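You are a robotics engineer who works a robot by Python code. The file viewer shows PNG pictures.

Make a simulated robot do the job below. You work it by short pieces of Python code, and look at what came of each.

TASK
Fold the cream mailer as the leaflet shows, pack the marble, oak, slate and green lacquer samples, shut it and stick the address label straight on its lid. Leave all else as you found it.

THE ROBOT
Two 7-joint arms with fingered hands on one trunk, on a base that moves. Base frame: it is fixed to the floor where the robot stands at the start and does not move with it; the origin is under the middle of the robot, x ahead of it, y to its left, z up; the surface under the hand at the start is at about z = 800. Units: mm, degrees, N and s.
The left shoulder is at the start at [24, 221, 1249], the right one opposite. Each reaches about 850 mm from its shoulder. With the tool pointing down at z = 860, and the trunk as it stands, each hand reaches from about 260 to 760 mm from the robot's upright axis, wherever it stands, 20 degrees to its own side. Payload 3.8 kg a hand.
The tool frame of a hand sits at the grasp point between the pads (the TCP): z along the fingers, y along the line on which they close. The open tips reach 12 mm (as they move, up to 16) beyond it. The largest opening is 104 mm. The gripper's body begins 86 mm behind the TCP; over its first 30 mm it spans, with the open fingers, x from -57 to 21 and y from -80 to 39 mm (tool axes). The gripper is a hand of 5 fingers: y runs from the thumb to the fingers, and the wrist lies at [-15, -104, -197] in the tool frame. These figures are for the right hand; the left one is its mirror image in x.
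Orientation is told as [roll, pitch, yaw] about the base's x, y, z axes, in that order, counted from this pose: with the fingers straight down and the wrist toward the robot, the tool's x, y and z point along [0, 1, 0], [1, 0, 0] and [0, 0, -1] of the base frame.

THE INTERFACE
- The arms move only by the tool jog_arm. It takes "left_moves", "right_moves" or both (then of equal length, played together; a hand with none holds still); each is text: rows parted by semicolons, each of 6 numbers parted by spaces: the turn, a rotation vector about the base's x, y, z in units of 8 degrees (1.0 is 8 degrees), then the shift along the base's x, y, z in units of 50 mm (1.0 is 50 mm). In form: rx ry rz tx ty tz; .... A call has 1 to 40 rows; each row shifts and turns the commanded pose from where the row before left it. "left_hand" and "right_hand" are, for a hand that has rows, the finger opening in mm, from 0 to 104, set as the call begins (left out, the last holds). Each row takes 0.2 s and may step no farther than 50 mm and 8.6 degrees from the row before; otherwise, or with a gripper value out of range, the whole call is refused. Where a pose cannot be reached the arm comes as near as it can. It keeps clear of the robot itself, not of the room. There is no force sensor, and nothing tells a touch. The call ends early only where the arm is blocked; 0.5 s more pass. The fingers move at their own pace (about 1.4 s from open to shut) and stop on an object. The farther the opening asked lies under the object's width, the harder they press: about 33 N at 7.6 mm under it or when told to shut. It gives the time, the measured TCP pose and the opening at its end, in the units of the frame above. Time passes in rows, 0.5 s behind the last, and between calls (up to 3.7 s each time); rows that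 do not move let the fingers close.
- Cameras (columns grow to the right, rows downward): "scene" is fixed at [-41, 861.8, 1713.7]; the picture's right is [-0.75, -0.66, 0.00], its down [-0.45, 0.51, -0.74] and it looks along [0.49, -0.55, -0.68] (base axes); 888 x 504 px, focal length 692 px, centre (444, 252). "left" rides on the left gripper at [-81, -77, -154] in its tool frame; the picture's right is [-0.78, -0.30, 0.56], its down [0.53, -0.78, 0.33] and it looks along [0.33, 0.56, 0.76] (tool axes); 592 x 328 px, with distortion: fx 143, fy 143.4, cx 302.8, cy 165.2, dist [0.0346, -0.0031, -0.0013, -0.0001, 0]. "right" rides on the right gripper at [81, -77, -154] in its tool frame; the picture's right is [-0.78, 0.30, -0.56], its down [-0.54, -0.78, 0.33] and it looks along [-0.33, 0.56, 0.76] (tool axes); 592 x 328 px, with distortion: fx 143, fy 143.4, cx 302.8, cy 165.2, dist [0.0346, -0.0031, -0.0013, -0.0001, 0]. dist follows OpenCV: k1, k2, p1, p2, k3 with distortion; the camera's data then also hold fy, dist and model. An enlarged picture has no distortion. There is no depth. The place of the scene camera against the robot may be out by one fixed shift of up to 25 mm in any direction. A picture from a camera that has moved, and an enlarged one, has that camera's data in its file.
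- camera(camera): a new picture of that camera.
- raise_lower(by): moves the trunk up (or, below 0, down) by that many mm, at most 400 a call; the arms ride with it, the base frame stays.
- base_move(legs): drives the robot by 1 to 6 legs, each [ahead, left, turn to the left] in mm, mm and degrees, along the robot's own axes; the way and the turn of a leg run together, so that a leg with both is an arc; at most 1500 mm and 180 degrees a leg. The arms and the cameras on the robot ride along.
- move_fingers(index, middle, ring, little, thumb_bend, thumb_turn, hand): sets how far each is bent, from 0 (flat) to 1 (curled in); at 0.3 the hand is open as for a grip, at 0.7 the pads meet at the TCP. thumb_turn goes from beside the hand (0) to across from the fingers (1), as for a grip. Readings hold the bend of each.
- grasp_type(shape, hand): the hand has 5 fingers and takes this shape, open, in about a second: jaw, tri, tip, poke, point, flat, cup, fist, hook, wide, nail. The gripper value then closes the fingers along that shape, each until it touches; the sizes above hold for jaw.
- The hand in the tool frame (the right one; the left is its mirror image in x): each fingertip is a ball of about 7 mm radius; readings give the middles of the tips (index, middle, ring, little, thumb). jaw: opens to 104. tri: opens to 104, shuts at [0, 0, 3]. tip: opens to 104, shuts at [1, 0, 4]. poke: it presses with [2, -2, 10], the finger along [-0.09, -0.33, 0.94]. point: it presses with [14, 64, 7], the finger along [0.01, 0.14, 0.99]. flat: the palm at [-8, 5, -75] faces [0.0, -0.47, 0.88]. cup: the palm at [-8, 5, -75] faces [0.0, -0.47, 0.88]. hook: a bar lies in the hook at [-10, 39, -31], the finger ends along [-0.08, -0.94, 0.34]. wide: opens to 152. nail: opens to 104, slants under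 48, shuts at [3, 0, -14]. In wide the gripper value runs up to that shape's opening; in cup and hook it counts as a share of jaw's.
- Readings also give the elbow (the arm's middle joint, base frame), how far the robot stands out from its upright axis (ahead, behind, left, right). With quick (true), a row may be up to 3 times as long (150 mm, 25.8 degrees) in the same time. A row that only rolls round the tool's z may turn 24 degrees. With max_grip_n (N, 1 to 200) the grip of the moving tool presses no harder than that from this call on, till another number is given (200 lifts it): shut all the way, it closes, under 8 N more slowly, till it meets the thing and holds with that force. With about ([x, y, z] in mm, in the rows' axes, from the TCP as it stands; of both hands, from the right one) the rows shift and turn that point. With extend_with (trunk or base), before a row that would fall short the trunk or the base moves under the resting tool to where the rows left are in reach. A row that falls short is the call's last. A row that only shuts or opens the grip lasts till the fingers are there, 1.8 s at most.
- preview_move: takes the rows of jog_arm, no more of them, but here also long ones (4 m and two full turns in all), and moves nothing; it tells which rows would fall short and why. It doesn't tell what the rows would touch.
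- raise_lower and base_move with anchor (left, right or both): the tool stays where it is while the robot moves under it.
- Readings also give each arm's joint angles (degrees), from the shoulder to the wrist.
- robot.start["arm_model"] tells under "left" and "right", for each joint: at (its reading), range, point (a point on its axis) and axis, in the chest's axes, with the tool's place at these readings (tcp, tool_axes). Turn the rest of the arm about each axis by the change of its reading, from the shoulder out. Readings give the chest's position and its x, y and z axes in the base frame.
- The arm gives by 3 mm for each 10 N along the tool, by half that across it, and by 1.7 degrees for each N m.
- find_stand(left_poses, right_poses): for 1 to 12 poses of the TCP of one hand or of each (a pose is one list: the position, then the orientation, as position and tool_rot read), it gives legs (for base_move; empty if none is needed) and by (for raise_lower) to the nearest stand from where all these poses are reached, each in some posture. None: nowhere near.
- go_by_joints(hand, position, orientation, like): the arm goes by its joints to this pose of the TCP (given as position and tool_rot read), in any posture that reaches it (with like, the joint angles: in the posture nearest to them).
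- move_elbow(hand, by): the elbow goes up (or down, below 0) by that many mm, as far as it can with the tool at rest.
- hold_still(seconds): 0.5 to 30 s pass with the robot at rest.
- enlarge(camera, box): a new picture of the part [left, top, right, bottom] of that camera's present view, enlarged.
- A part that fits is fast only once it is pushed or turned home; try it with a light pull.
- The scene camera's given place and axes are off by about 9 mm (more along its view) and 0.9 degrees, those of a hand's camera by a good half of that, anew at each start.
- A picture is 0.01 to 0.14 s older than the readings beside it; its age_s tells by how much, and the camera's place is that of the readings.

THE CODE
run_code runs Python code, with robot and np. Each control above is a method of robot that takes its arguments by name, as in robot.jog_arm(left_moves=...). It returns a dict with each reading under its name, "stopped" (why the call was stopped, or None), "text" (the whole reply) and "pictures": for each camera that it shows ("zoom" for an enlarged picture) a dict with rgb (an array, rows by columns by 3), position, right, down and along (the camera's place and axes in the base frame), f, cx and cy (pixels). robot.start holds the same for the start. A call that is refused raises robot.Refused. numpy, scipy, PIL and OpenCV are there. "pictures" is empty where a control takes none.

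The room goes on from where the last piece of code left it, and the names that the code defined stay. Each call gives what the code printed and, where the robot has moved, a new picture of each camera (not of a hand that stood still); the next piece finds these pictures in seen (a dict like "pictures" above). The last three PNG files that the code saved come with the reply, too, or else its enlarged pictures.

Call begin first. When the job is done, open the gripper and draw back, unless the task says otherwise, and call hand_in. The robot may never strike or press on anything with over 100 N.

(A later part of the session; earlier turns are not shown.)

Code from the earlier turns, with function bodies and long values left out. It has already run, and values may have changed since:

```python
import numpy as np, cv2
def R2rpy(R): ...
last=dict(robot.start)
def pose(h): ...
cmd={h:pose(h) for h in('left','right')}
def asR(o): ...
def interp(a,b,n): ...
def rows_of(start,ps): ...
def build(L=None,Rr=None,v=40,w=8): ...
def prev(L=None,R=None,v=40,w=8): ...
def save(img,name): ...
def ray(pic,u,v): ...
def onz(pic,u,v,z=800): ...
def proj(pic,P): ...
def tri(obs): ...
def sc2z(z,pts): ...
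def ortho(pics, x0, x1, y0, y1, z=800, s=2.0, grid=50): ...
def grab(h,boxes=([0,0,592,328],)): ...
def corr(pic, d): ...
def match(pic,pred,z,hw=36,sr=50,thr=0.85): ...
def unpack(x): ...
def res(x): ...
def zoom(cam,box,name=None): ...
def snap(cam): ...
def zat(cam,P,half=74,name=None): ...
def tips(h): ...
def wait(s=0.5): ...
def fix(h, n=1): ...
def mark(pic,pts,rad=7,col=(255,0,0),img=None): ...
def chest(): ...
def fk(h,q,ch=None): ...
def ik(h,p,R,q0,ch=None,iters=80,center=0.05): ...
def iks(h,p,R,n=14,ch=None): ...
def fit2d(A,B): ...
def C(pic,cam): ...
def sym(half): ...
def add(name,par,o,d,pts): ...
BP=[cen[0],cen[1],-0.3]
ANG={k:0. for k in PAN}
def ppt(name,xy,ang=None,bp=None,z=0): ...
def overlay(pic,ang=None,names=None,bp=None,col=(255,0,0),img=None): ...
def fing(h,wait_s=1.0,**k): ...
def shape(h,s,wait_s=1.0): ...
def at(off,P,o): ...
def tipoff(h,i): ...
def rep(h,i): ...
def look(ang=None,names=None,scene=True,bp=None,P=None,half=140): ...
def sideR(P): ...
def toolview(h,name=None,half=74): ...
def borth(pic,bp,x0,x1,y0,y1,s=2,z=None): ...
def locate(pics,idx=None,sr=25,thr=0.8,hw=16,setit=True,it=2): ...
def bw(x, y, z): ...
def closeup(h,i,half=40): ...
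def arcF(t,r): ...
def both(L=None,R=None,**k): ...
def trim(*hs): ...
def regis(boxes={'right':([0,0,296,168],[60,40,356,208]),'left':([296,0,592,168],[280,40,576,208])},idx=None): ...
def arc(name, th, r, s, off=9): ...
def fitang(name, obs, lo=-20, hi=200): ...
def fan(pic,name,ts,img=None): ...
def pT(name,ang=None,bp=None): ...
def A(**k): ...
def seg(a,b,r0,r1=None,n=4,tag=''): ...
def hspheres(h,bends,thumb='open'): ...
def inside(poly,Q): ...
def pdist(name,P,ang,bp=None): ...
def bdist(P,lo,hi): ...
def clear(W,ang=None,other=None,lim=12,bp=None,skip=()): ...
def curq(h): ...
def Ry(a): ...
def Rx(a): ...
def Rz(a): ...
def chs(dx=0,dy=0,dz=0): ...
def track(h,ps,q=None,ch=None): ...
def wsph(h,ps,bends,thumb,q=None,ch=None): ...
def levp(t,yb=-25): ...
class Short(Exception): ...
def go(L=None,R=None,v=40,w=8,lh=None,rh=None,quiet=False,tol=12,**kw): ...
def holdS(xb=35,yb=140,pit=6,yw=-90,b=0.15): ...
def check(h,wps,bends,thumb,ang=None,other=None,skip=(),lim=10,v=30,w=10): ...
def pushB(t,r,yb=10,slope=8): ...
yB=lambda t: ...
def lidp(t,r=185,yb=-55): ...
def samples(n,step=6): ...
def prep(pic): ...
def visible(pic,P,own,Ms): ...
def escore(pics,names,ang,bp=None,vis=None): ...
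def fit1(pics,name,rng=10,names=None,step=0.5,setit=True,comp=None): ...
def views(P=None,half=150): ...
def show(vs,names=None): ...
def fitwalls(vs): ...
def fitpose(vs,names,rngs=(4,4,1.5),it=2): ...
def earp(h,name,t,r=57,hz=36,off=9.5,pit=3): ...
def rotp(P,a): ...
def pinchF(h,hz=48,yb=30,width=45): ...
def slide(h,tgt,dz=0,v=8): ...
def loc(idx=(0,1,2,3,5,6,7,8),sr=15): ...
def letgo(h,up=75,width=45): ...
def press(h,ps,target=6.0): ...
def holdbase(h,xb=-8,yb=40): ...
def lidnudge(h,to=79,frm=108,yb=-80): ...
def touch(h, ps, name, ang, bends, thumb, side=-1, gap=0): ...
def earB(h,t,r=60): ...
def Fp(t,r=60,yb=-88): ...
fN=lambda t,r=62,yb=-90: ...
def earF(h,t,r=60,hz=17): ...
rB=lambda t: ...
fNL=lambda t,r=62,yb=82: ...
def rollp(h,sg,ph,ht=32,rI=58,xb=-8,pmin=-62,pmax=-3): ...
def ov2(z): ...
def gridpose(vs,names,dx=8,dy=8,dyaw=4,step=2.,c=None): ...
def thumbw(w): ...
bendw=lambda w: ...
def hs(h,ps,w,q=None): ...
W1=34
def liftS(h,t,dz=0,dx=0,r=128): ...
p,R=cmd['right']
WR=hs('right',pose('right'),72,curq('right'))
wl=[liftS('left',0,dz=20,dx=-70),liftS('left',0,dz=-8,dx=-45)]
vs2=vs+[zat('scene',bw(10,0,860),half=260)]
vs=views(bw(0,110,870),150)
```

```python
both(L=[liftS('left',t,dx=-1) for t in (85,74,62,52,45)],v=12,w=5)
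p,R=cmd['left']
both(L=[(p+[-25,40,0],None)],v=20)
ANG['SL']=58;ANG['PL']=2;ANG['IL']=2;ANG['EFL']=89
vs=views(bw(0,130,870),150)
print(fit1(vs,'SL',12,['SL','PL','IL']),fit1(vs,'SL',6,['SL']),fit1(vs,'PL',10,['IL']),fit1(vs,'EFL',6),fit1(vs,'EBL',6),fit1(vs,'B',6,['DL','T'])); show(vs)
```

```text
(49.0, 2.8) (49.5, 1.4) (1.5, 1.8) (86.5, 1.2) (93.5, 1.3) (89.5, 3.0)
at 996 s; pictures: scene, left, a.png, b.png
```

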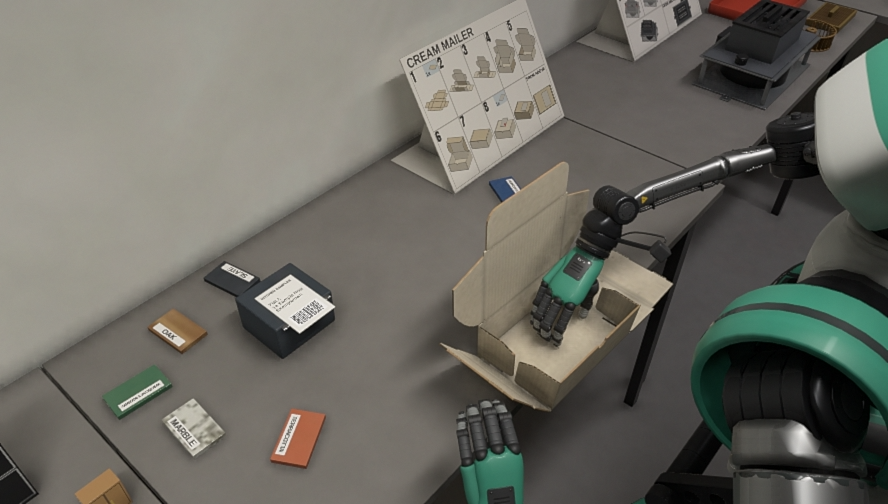

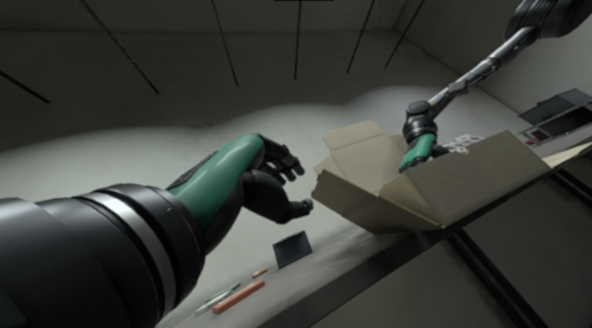

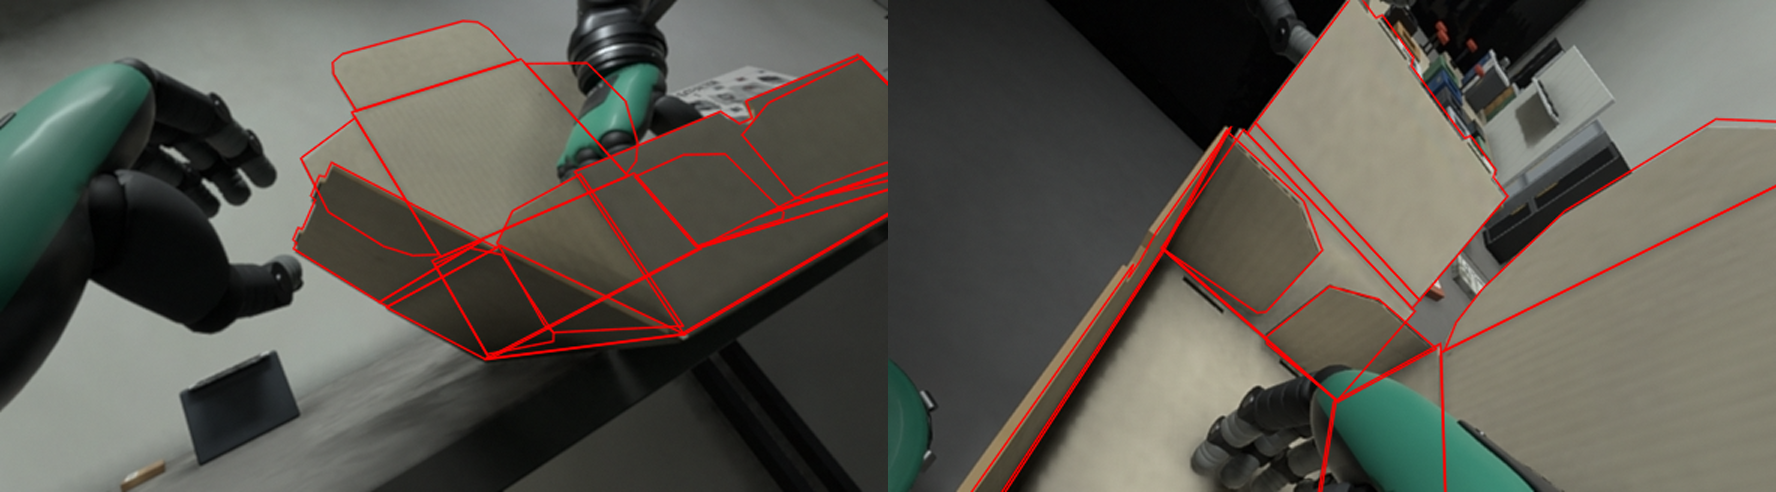

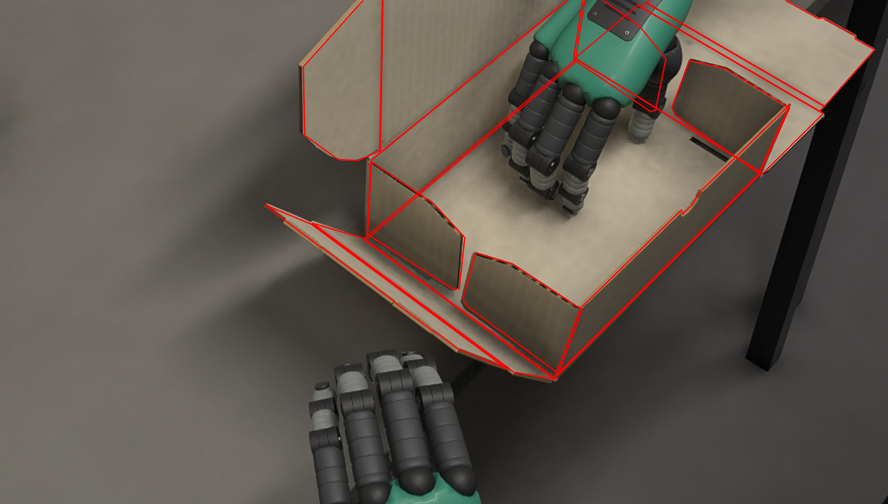

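```python
def rollp(h,sg,ph,ht=32,rI=58,xb=-8,pmin=-62,pmax=-3,off=9):
    s=1 if h=='left' else -1;L='L' if s>0 else 'R'
    a=A(**{'S'+L:sg,'P'+L:ph/2,'I'+L:ph/2})
    Fq=ppt('I'+L,[xb,s*(194.5+rI)],a,z=-off)[0]; Tq=ppt('S'+L,[xb,s*(112.5+ht)],a,z=-10)[0]
    d=(Fq-Tq)@Rz(BP[2]); pit=-np.degrees(np.arctan2(d[2],-s*d[1])); dist=np.linalg.norm(d)
    w=min(104,dist-14)
    if pit<pmin: pit=pmin; w=float(np.interp(sg,[50,72],[62,94]))
    if pit>pmax: pit=pmax; w=abs(d[1])-14
    return at([0,w/2+6.5,4],Fq,[0,pit,-s*90+BP[2]]),w,a
seq1=[(42,0),(50,0),(60,4),(70,10),(80,13),(89,16),(89,30),(89,40)]
for sg,ph in seq1+[(89,50),(89,60),(89,90)]:
    ps,w_,a=rollp('left',sg,ph); print(sg,ph,ps[0],round(w_),R2rpy(ps[1])[1].round(),clear(hs('left',ps,w_),a if sg>45 else ANG,WR,lim=12))
p0=rollp('left',42,0)[0]
wl=[([260,480,900],[0,-66,-70]),(p0[0]+[0,30,12],p0[1]),p0]
check('left',wl,bendw(62),thumbw(62),other=WR)
allw=wl+[rollp('left',*x)[0] for x in seq1+[(89,60),(89,90),(89,120),(89,150),(90,175)]]
for q,e,m in track('left',build(allw,None,30,10)['left'])[::3]: print(q,round(e),round(m))
prev(L=allw)
```

```text
42 0 [311.9 417.6 858.3] 62 -62.0 
50 0 [311.3 404.3 872.7] 62 -62.0 IL:midT -1
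60 4 [310.6 385.  883.9] 77 -62.0 IL:midT -2
70 10 [309.6 360.5 890.7] 91 -62.0 IL:midT -2
80 13 [308.5 334.2 895.6] 94 -62.0 IL:midT -2
89 16 [307.5 309.  896.5] 94 -62.0 IL:midT -2
89 30 [306.9 294.4 892.8] 94 -62.0 IL:midT -1
89 40 [306.5 284.7 888.2] 94 -62.0 SL:thbT 11, IL:midT -1, EFL:thbT 9
89 50 [306.2 275.9 882. ] 94 -62.0 SL:thbT 2, IL:midT -1, EFL:thbT 1
89 60 [306.  271.3 879.3] 89 -56.0 SL:thbT 0, IL:midT -1, EFL:thbT -1, EBL:thbT 12
89 90 [305.7 263.5 865.7] 77 -39.0 SL:thbT -0, IL:midT -1, EFL:thbT -2, EBL:thbT 11
[-38.8  51.2   6.9 102.1   7.5  67.9  36.8] 0 27
[-21.1  65.7  -3.2  85.1  -2.5  83.2  55.3] 0 32
[ 30.   54.  -41.7  57.3 -18.9 102.   64.8] 0 13
[ 34.1  55.5 -53.7  60.7 -12.9  96.6  60.1] 0 18
[ 34.1  60.3 -56.1  77.4  -9.3  83.8  61.3] 0 31
[ 34.3  57.6 -57.7  85.3 -10.6  73.5  61.5] 0 42
[ 39.3  59.8 -62.1  93.8 -22.3  59.9  69.5] 0 50
[ 55.1  62.4 -73.9 105.9 -54.3  47.4 100.7] 0 38
[ 62.2  59.8 -80.  108.7 -78.2  50.8 122.3] 0 35
every row is in reach
left fingertips at the last pose, as now bent (base frame): [[299.0, 258.0, 820.0], [316.0, 257.0, 820.0], [333.0, 256.0, 824.0], [347.0, 254.0, 837.0], [307.0, 306.0, 819.0]]
at 996 s; pictures: scene
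```

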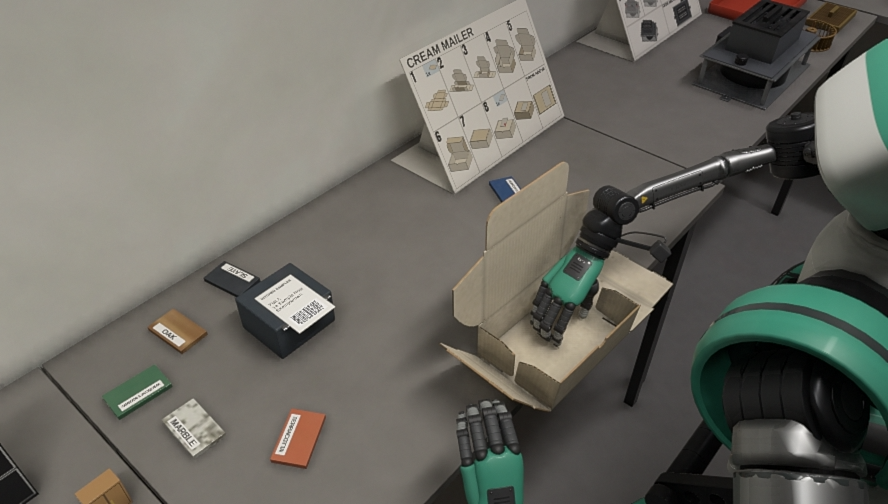

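```python
both(L=wl,v=25,lh=62); trim('left')
def rstep(h,seq,v=8,**k):
    for sg,ph in seq:
        ps,w_,a=rollp(h,sg,ph,**k)
        kw={'L':ps,'lh':round(w_,1)} if h=='left' else {'R':ps,'rh':round(w_,1)}
        key='lh' if h=='left' else 'rh'
        if abs(WC[h]-w_)<3.05: kw.pop(key)
        else: WC[h]=round(w_,1)
        both(v=v,w=4,**kw)
        print(sg,ph,'w',WC[h],last[h+'_grip_width'],'err',pose(h)[0]-cmd[h][0],'tips',last[h+'_fingertips'][1],last[h+'_fingertips'][4])
    L='L' if h=='left' else 'R'
    ANG.update({'S'+L:sg,'P'+L:ph/2,'I'+L:ph/2})
WC={'left':62,'right':72}
rstep('left',seq1[1:])
vs=views(bw(0,90,870),130); show(vs)
```

```text
50 0 w 62 60.5 err [ 1.8 -0.2 -0.3] tips [10.7, 38.0, 3.6] [0.2, -39.6, 3.0]
60 4 w 76.5 73.3 err [ 0.6 -1.7  1.9] tips [10.6, 44.7, 4.2] [0.1, -45.9, 3.4]
70 10 w 91.1 89.8 err [ 0.9 -1.9 -0.5] tips [10.5, 53.3, 4.2] [-0.3, -54.3, 2.6]
80 13 w 91.1 89.8 err [ 0.7 -0.2 -0.3] tips [10.5, 53.3, 4.2] [-0.3, -54.3, 2.6]
89 16 w 91.1 89.6 err [ 2.6  0.1 -1. ] tips [10.6, 52.3, 3.5] [-0.3, -54.3, 2.6]
89 30 w 91.1 90.1 err [ 2.2  1.9 -0.1] tips [10.6, 53.3, 4.1] [-0.3, -54.3, 2.6]
89 40 w 91.1 89.9 err [ 1.8 -0.8  1.3] tips [11.3, 53.0, 3.2] [-0.3, -54.3, 2.6]
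at 1006 s; pictures: scene, left, a.png, b.png
```

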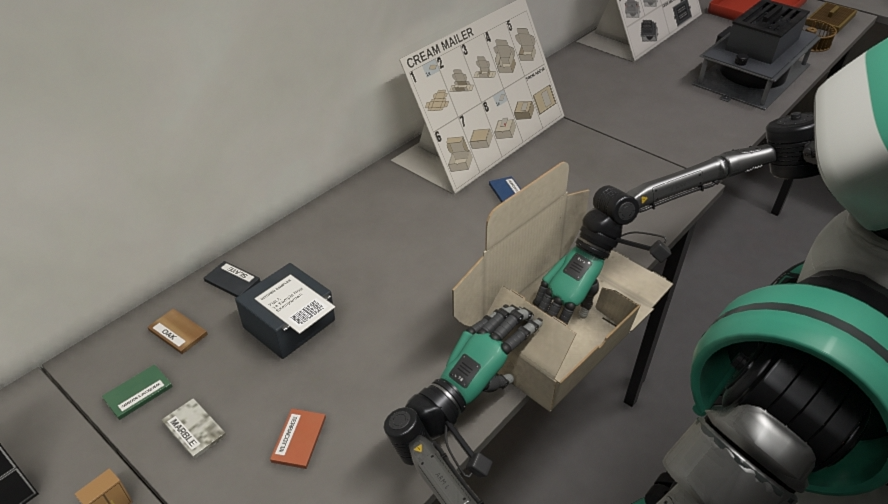

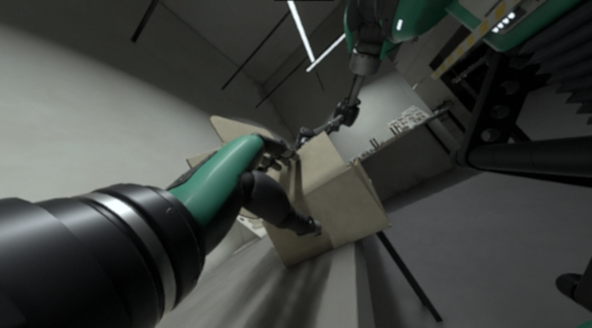

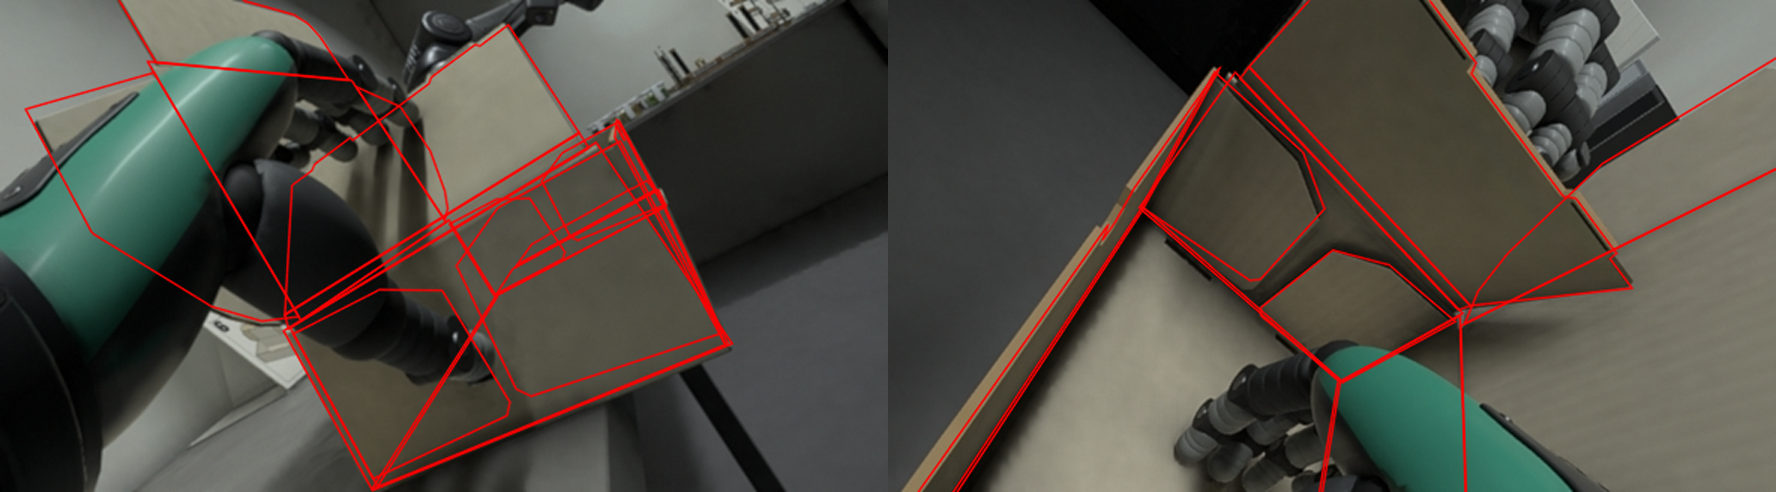

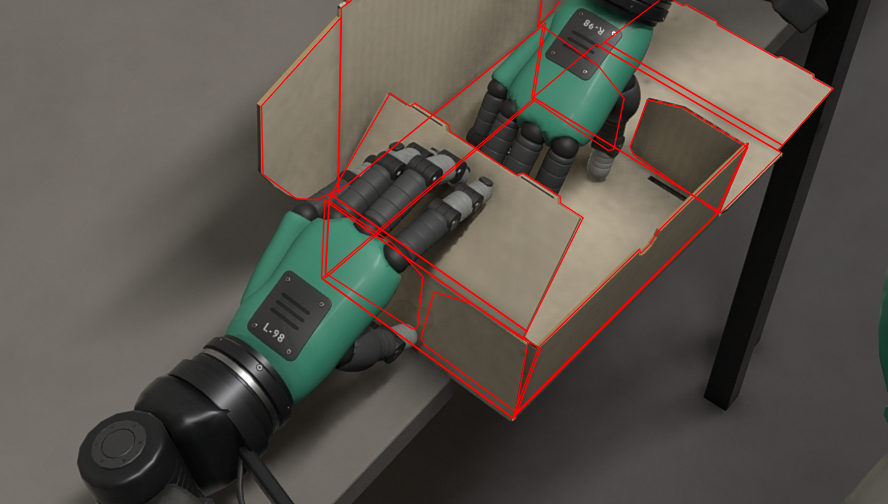

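```python
rstep('left',[(89,48),(89,56),(89,64),(89,72),(89,80),(89,88),(89,96),(89,104)])
vs=views(bw(0,80,860),120); print(fit1(vs,'PL',12,['IL'])); show(vs)
```

```text
89 48 w 91.1 89.9 err [ 0.6 -0.3 -0.2] tips [11.1, 52.9, 3.5] [-0.3, -54.3, 2.6]
89 56 w 91.1 89.3 err [1.4 0.5 1.5] tips [10.5, 50.5, 4.0] [-0.3, -54.3, 2.6]
89 64 w 87.9 86.0 err [1.3 1.2 0.2] tips [10.9, 51.9, 4.3] [0.6, -51.5, 3.0]
89 72 w 87.9 85.4 err [ 1.5  0.5 -0.4] tips [10.8, 50.2, 4.5] [0.6, -51.5, 3.0]
89 80 w 81.7 81.0 err [ 0.3  0.8 -0.5] tips [11.4, 47.2, 4.1] [0.7, -49.7, 3.3]
89 88 w 78.0 74.7 err [ 0.6 -0.4  0.3] tips [10.7, 44.2, 4.0] [0.1, -42.8, 3.4]
89 96 w 73.8 73.0 err [ 0.4 -0.6  0.7] tips [10.7, 44.2, 4.0] [-1.0, -43.2, 3.0]
89 104 w 69.3 63.8 err [ 1.1  1.1 -0.3] tips [10.7, 40.0, 4.7] [0.3, -37.9, 2.7]
(55.5, 1.5)
at 1013 s; pictures: scene, left, a.png, b.png
```

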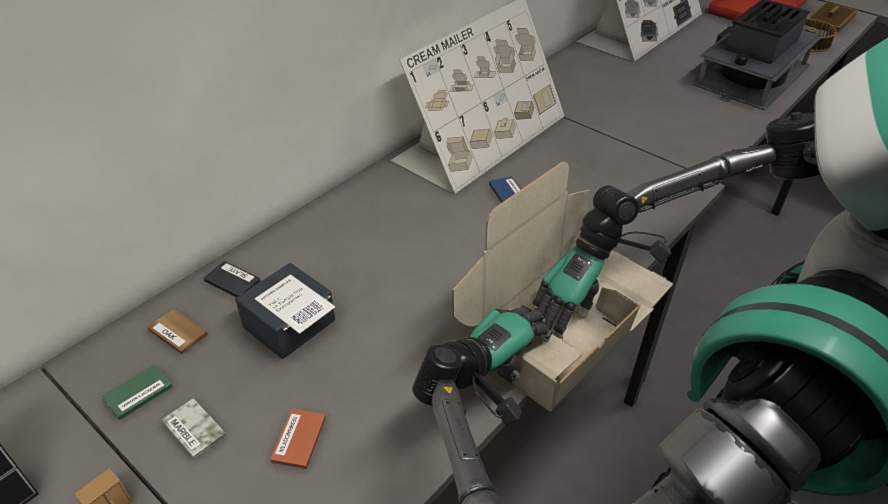

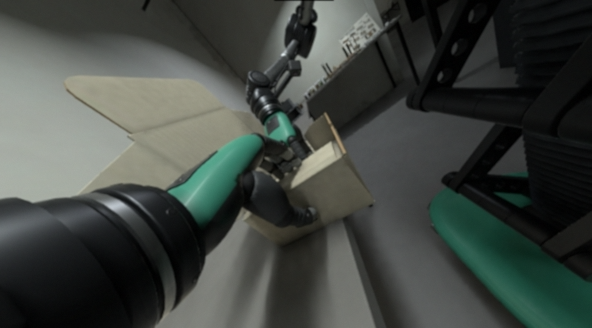

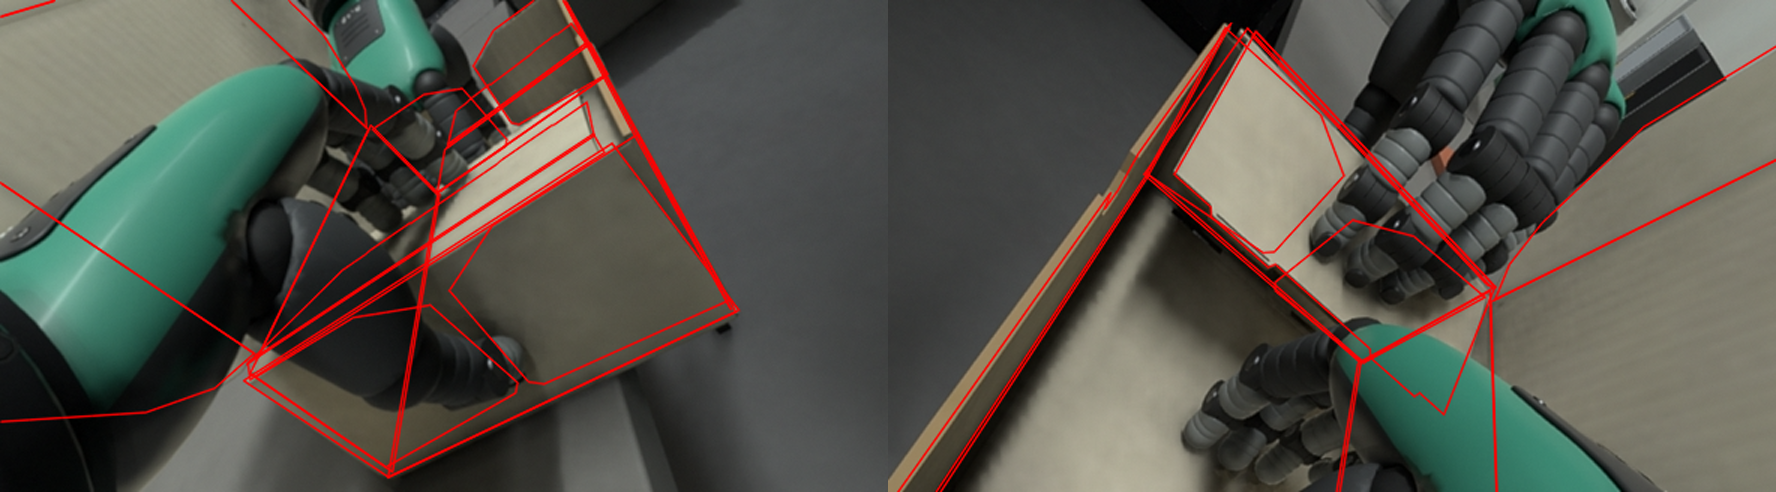

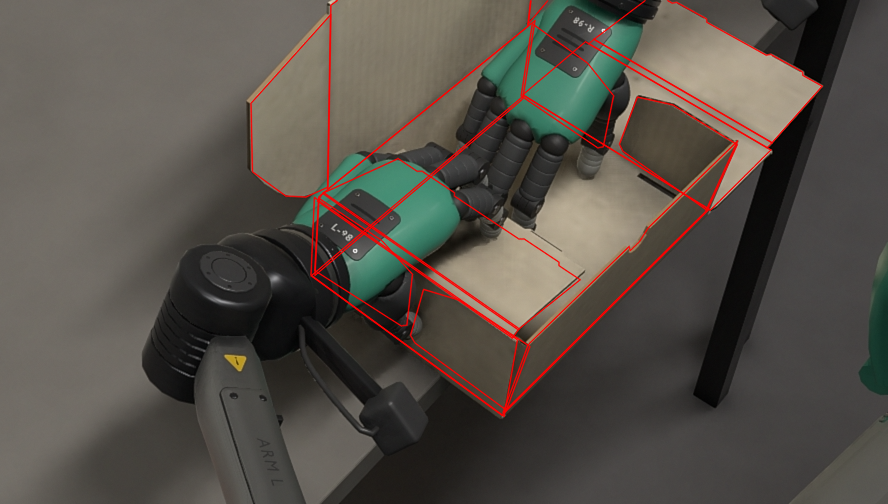

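```python
rstep('left',[(90,111),(90,118),(90,125),(90,132),(90,139),(90,146),(90,152)])
vs=views(bw(0,80,850),110); print(fit1(vs,'IL',14,['IL'])); show(vs); print(tips('left'))
```

```text
90 111 w 65.0 64.9 err [0.2 0.6 1. ] tips [10.7, 40.0, 4.7] [0.1, -39.5, 2.5]
90 118 w 60.5 55.6 err [0.7 0.2 0.3] tips [10.9, 35.8, 3.9] [-0.3, -34.1, 2.8]
90 125 w 55.7 56.3 err [ 0.  -1.7  0.4] tips [10.9, 35.8, 3.9] [-0.8, -36.1, 2.2]
90 132 w 50.8 47.6 err [ 0.6 -2.1 -0.2] tips [10.7, 32.0, 3.8] [-0.3, -31.2, 3.3]
90 139 w 45.6 45.4 err [ 0.1 -0.3 -0.6] tips [10.8, 30.9, 4.1] [-0.2, -28.8, 3.6]
90 146 w 40.3 42.3 err [-0.3 -1.4  0.6] tips [10.9, 29.6, 4.5] [-0.2, -25.8, 1.3]
90 152 w 35.6 33.6 err [0.7 2.7 2. ] tips [10.2, 21.6, 2.3] [-0.1, -20.5, 1.9]
(62.5, 1.4)
[[299.7 252.8 833.8]
 [316.1 251.6 834.9]
 [333.  249.7 836.9]
 [347.  250.2 849.7]
 [307.4 294.1 833.2]]
at 1021 s; pictures: scene, left, a.png, b.png
```

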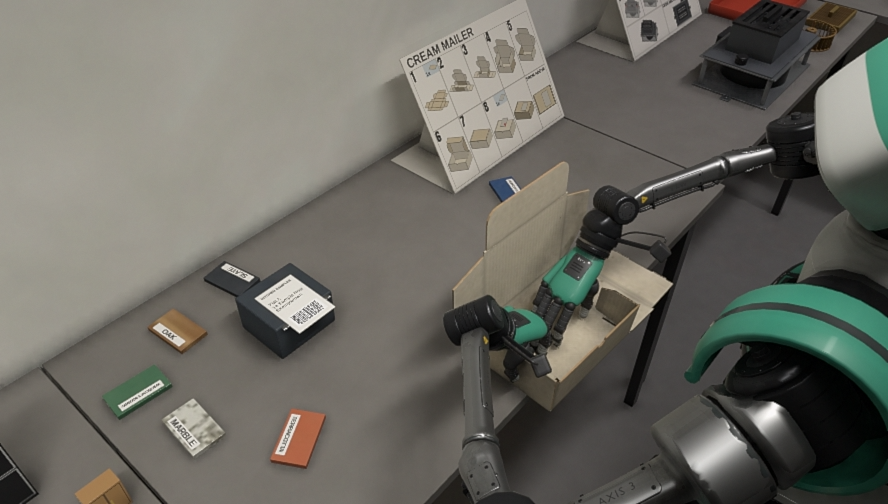

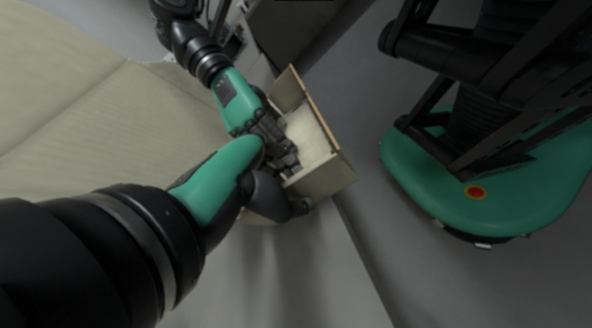

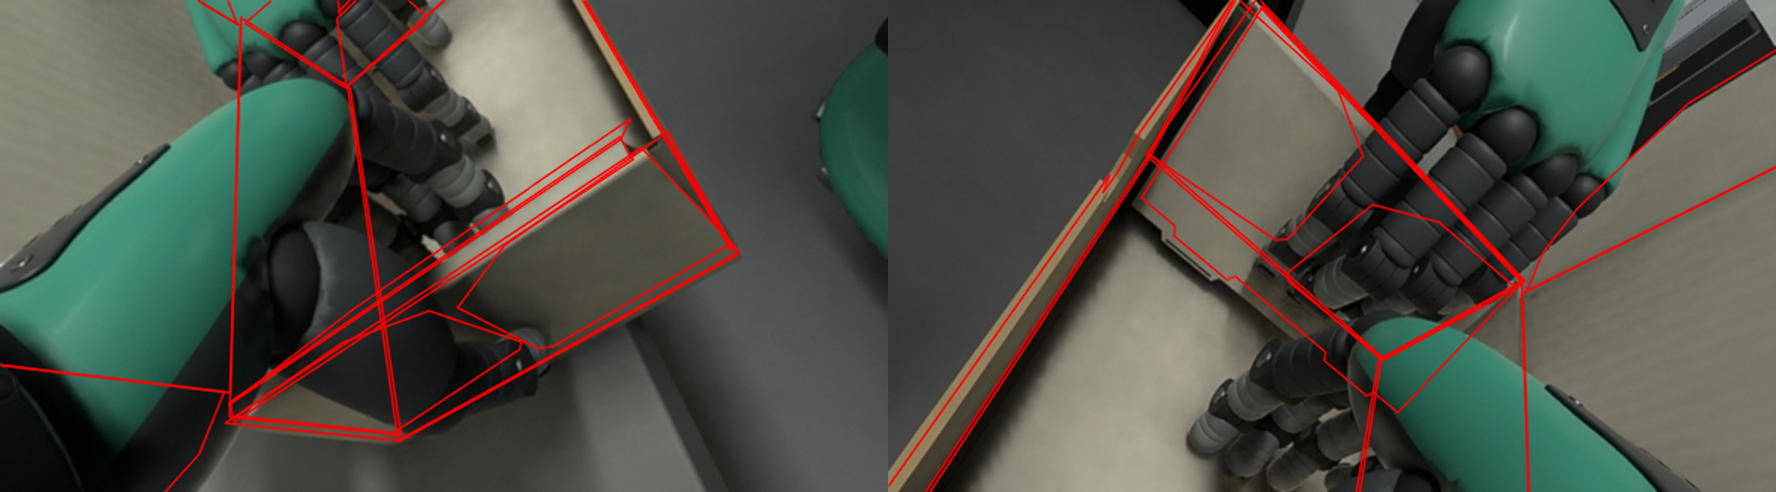

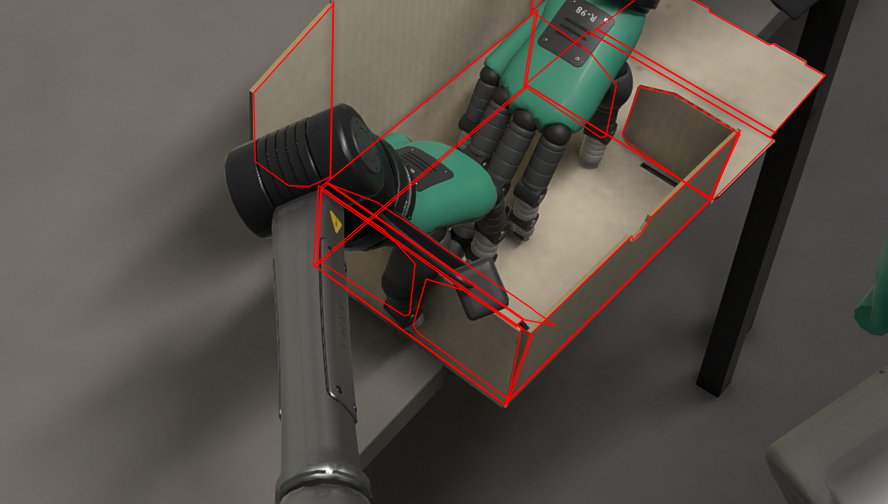

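```python
rstep('left',[(90,158),(90,164),(90,170),(90,175)],rI=55)
wait(0.5); print(last['left_grip_width'],tips('left'))
ANG['PL']=88;ANG['IL']=88
z=zat('right',bw(-30,104,810),half=45); save(cv2.resize(z['rgb'],None,fx=2,fy=2,interpolation=cv2.INTER_CUBIC),'c.png')
vs=views(bw(0,80,850),110); show(vs)
```

```text
90 158 w 29.4 28.6 err [ 0.6  1.9 -0.6] tips [11.5, 19.2, 2.6] [-0.3, -15.9, 0.7]
90 164 w 24.3 25.1 err [ 0.7 -0.8  2.7] tips [11.0, 18.5, 3.7] [0.9, -16.0, 1.8]
90 170 w 18.9 22.4 err [ 0.1 -2.1  5.2] tips [11.0, 18.5, 3.7] [0.3, -15.5, 1.9]
90 175 w 14.3 20.9 err [-0.  -2.4  6.1] tips [11.1, 18.4, 2.8] [-0.7, -13.7, 2.1]
21.0 [[300.5 261.6 831.1]
 [316.6 260.2 831.4]
 [333.2 260.3 834.4]
 [348.5 262.5 845.9]
 [306.2 292.8 829.9]]
at 1024 s; pictures: scene, left, c.png, a.png, b.png
```

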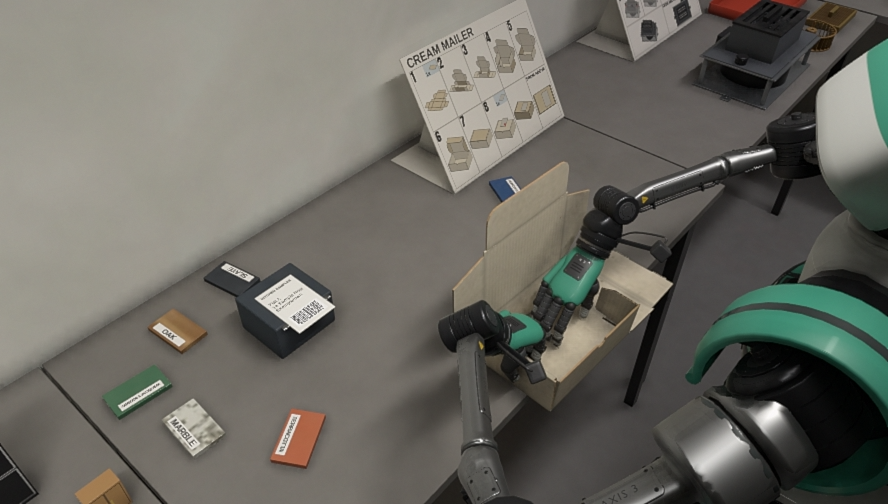

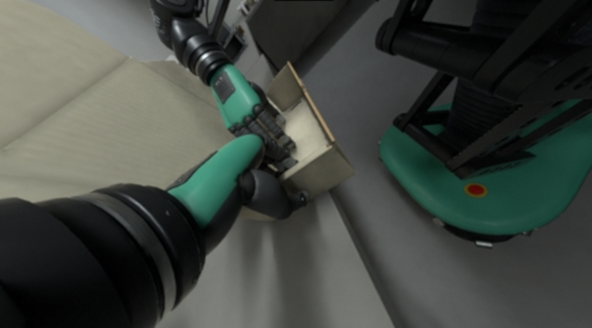

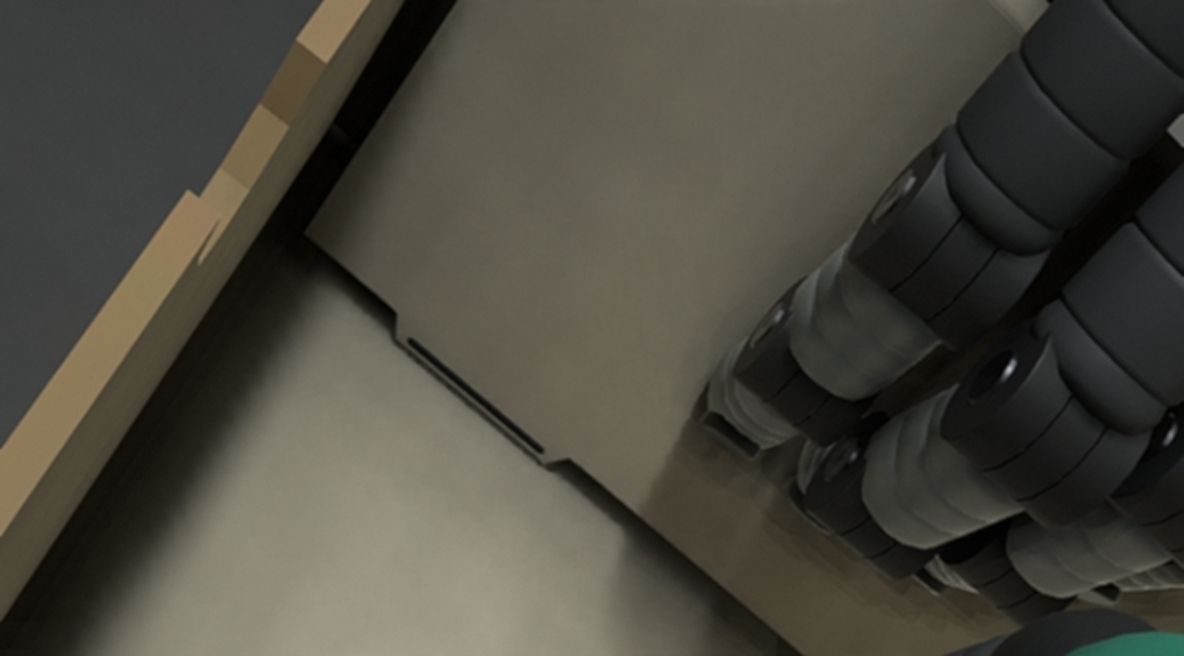

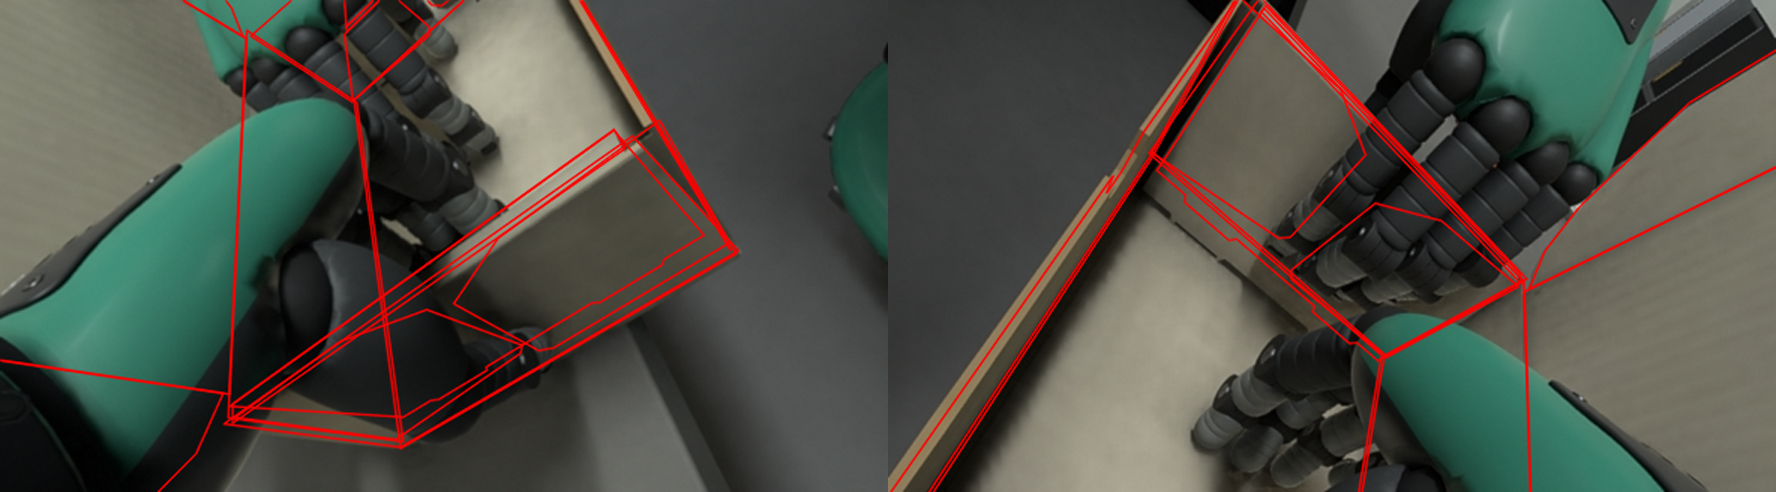

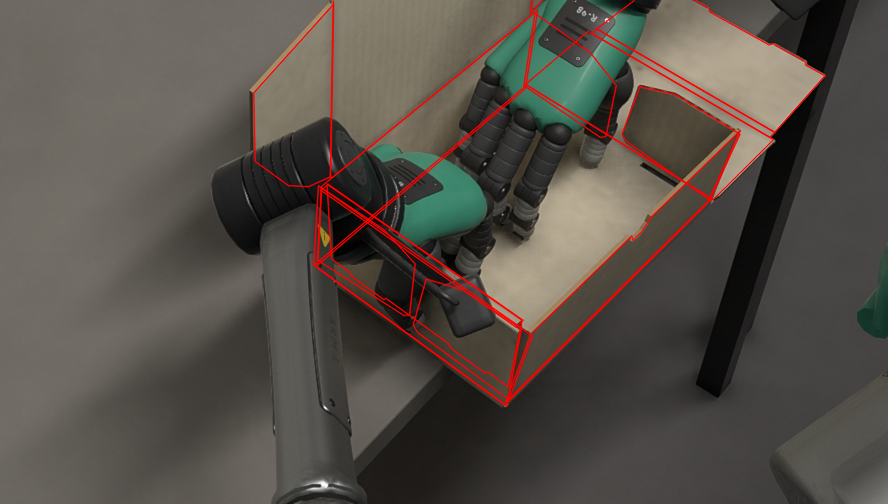

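```python
p,R=cmd['left']
both(L=[(p+[0,-1.5,7],None)],v=4); print(pose('left')[0]-cmd['left'][0],last['left_grip_width'],tips('left')[[1,4]])
def tabview(h='right',s=1,name='c.png'):
    z=zat(h,bw(-30,s*100,812),half=50); im=overlay(z,None,['base']); save(cv2.resize(im,None,fx=2,fy=2,interpolation=cv2.INTER_CUBIC),name); return z
tabview()
z=zat('scene',bw(-50,105,850),half=70); save(z['rgb'],'b.png')
z=zat('left',bw(-60,105,860),half=55); save(cv2.resize(z['rgb'],None,fx=2,fy=2,interpolation=cv2.INTER_CUBIC),'a.png')
```

```text
[ 1.3 -0.8  0.4] 19.5 [[317.9 261.  832.3]
 [307.6 293.  831.3]]
at 1025 s; pictures: scene, c.png, b.png, a.png
```

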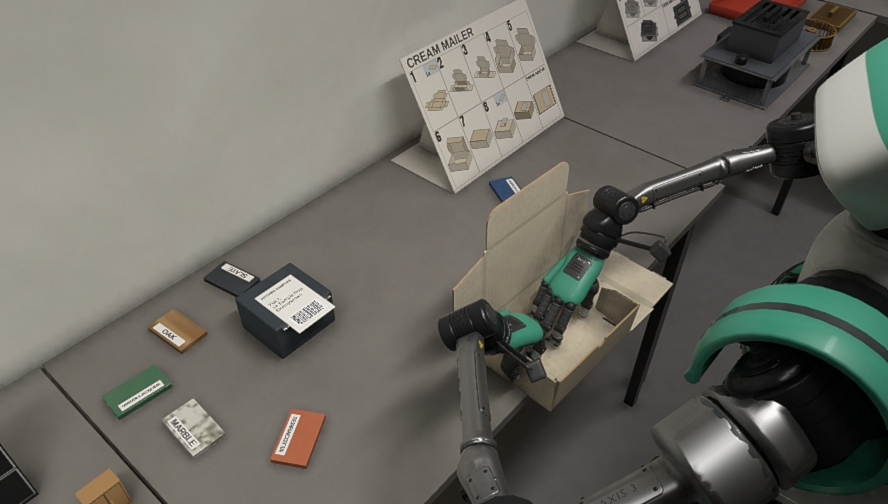

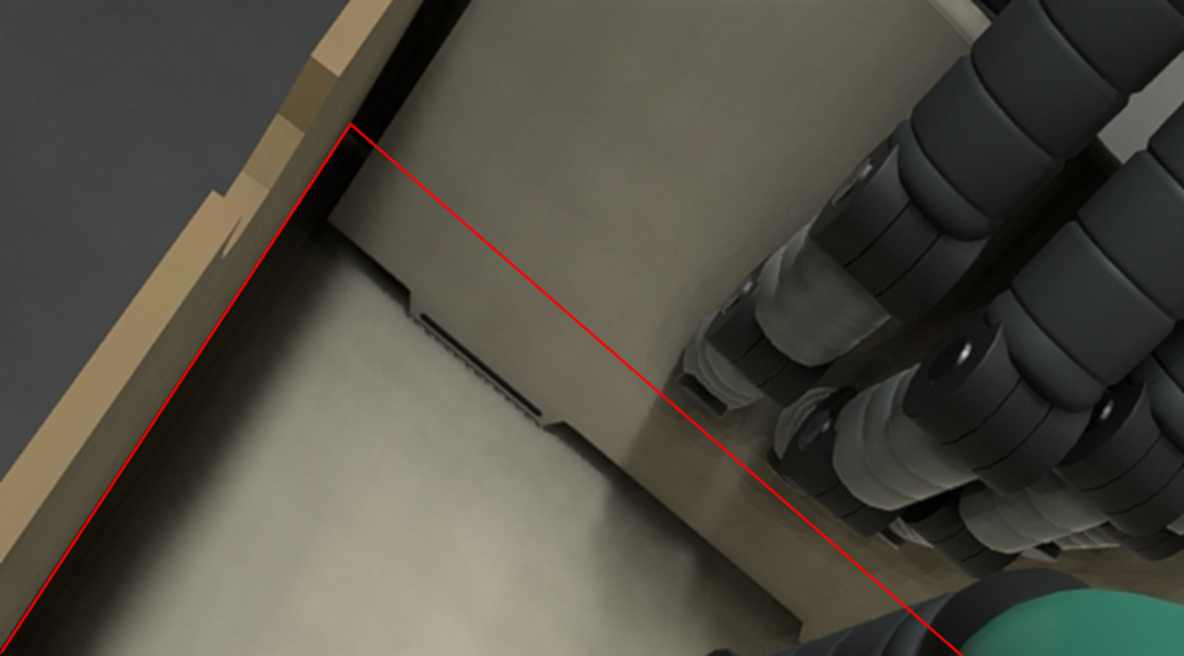

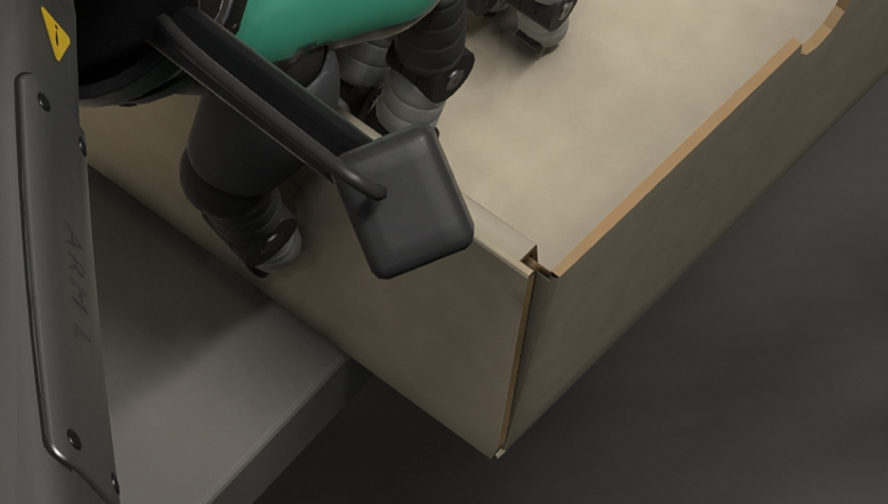

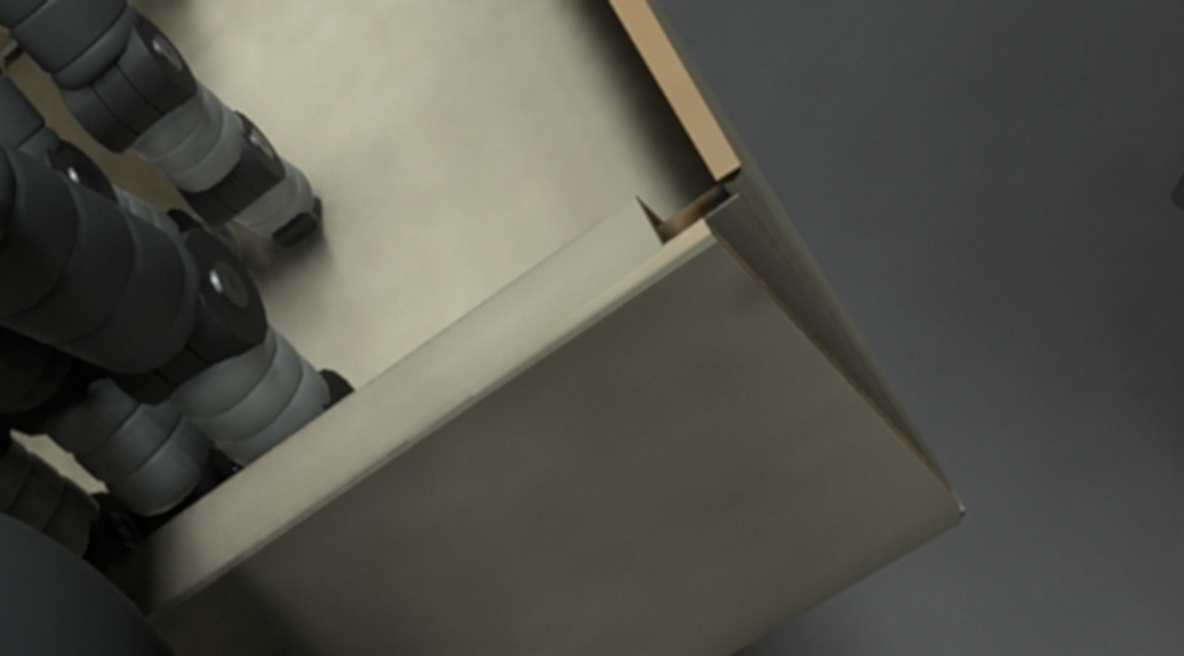

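```python
for w_,dy in ((10,2.5),(4,2.0)):
    p,R=cmd['left']
    both(L=[(p+[0,dy,0.7],None)],v=1.0,lh=w_); wait(0.6)
    print(w_,pose('left')[0]-cmd['left'][0],last['left_grip_width'],tips('left')[[1,4]])
z=tabview()
z=zat('scene',bw(-50,105,850),half=70); save(z['rgb'],'b.png')
```

```text
10 [ 0.8 -2.2 -1.8] 13.7 [[317.2 268.2 831.8]
 [309.2 289.5 830.7]]
4 [ 1.4 -2.  -0.3] 8.1 [[317.5 270.9 832.2]
 [307.8 290.7 832.2]]
at 1029 s; pictures: scene, left, c.png, b.png
```

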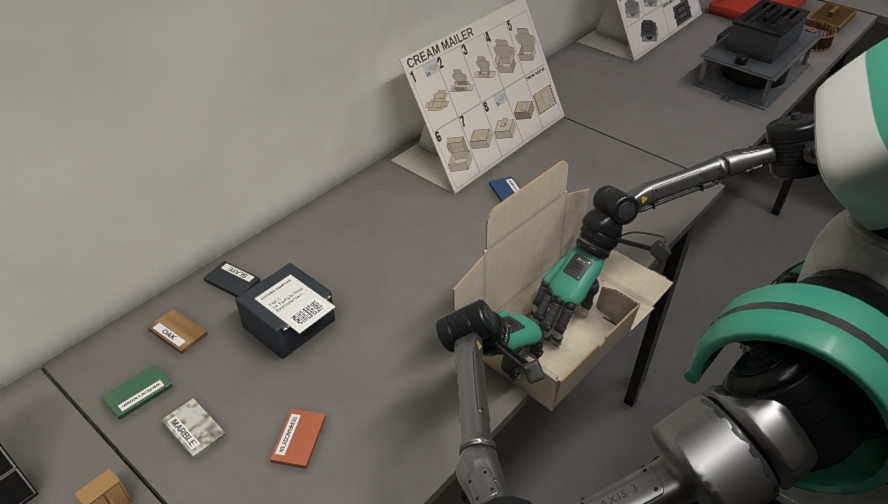

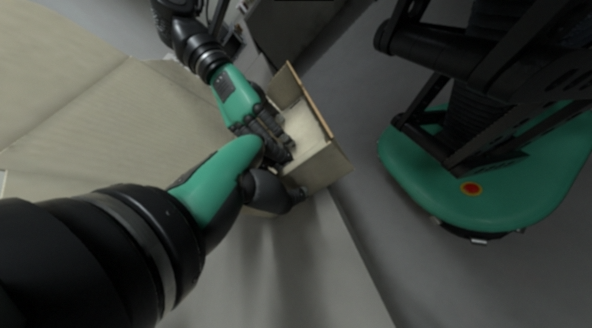

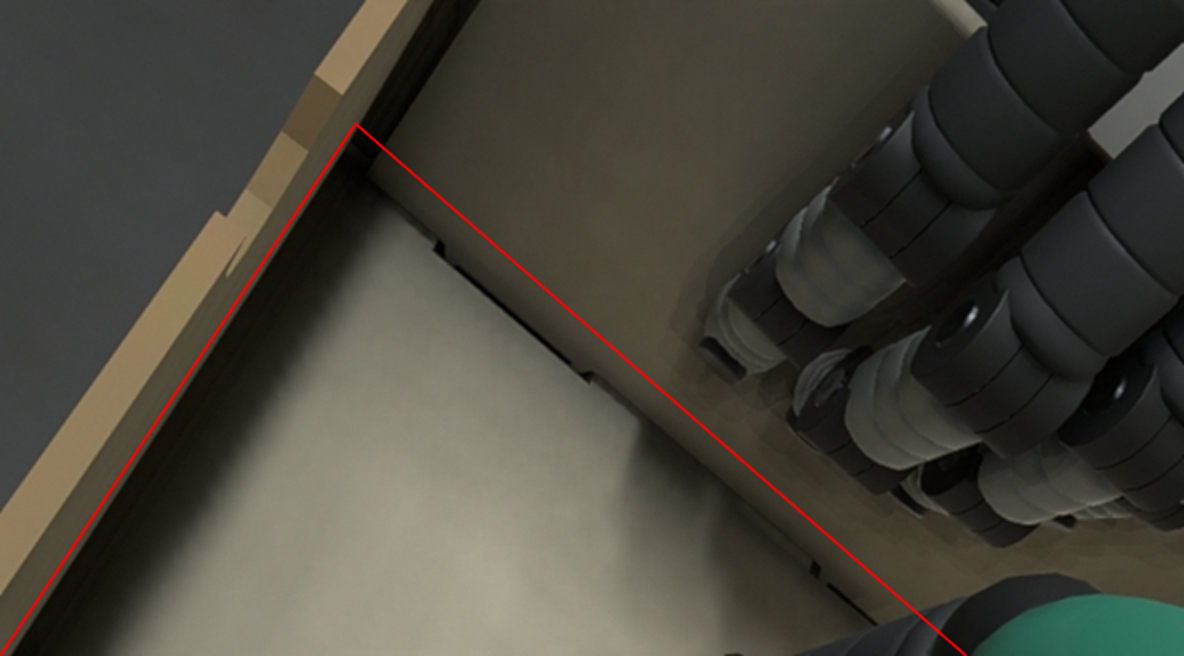

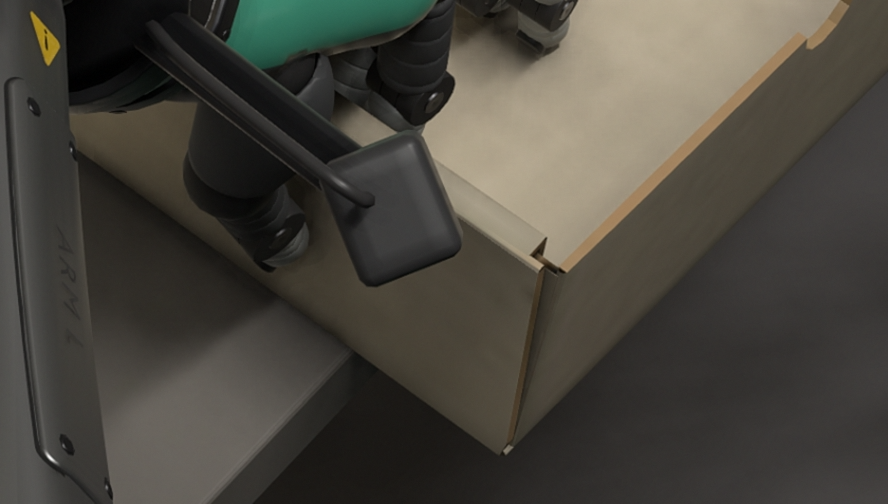

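```python
p,R=cmd['left']
both(L=[(p+[0,-1,-2.5],None)],v=1.0,lh=0); wait(0.6); print(pose('left')[0]-cmd['left'][0],last['left_grip_width'])
both(L=[(p+[0,-1.5,0],None)],v=2.0)
for w_ in (12,20,36):
    both(L=[(None,None)],lh=w_); wait(0.5)
print(last['left_grip_width'])
z=tabview()
z=zat('scene',bw(-50,105,850),half=70); save(z['rgb'],'b.png')
```

```text
[-0.8 -1.8  1.9] 6.3
35.0
at 1036 s; pictures: scene, left, c.png, b.png
```

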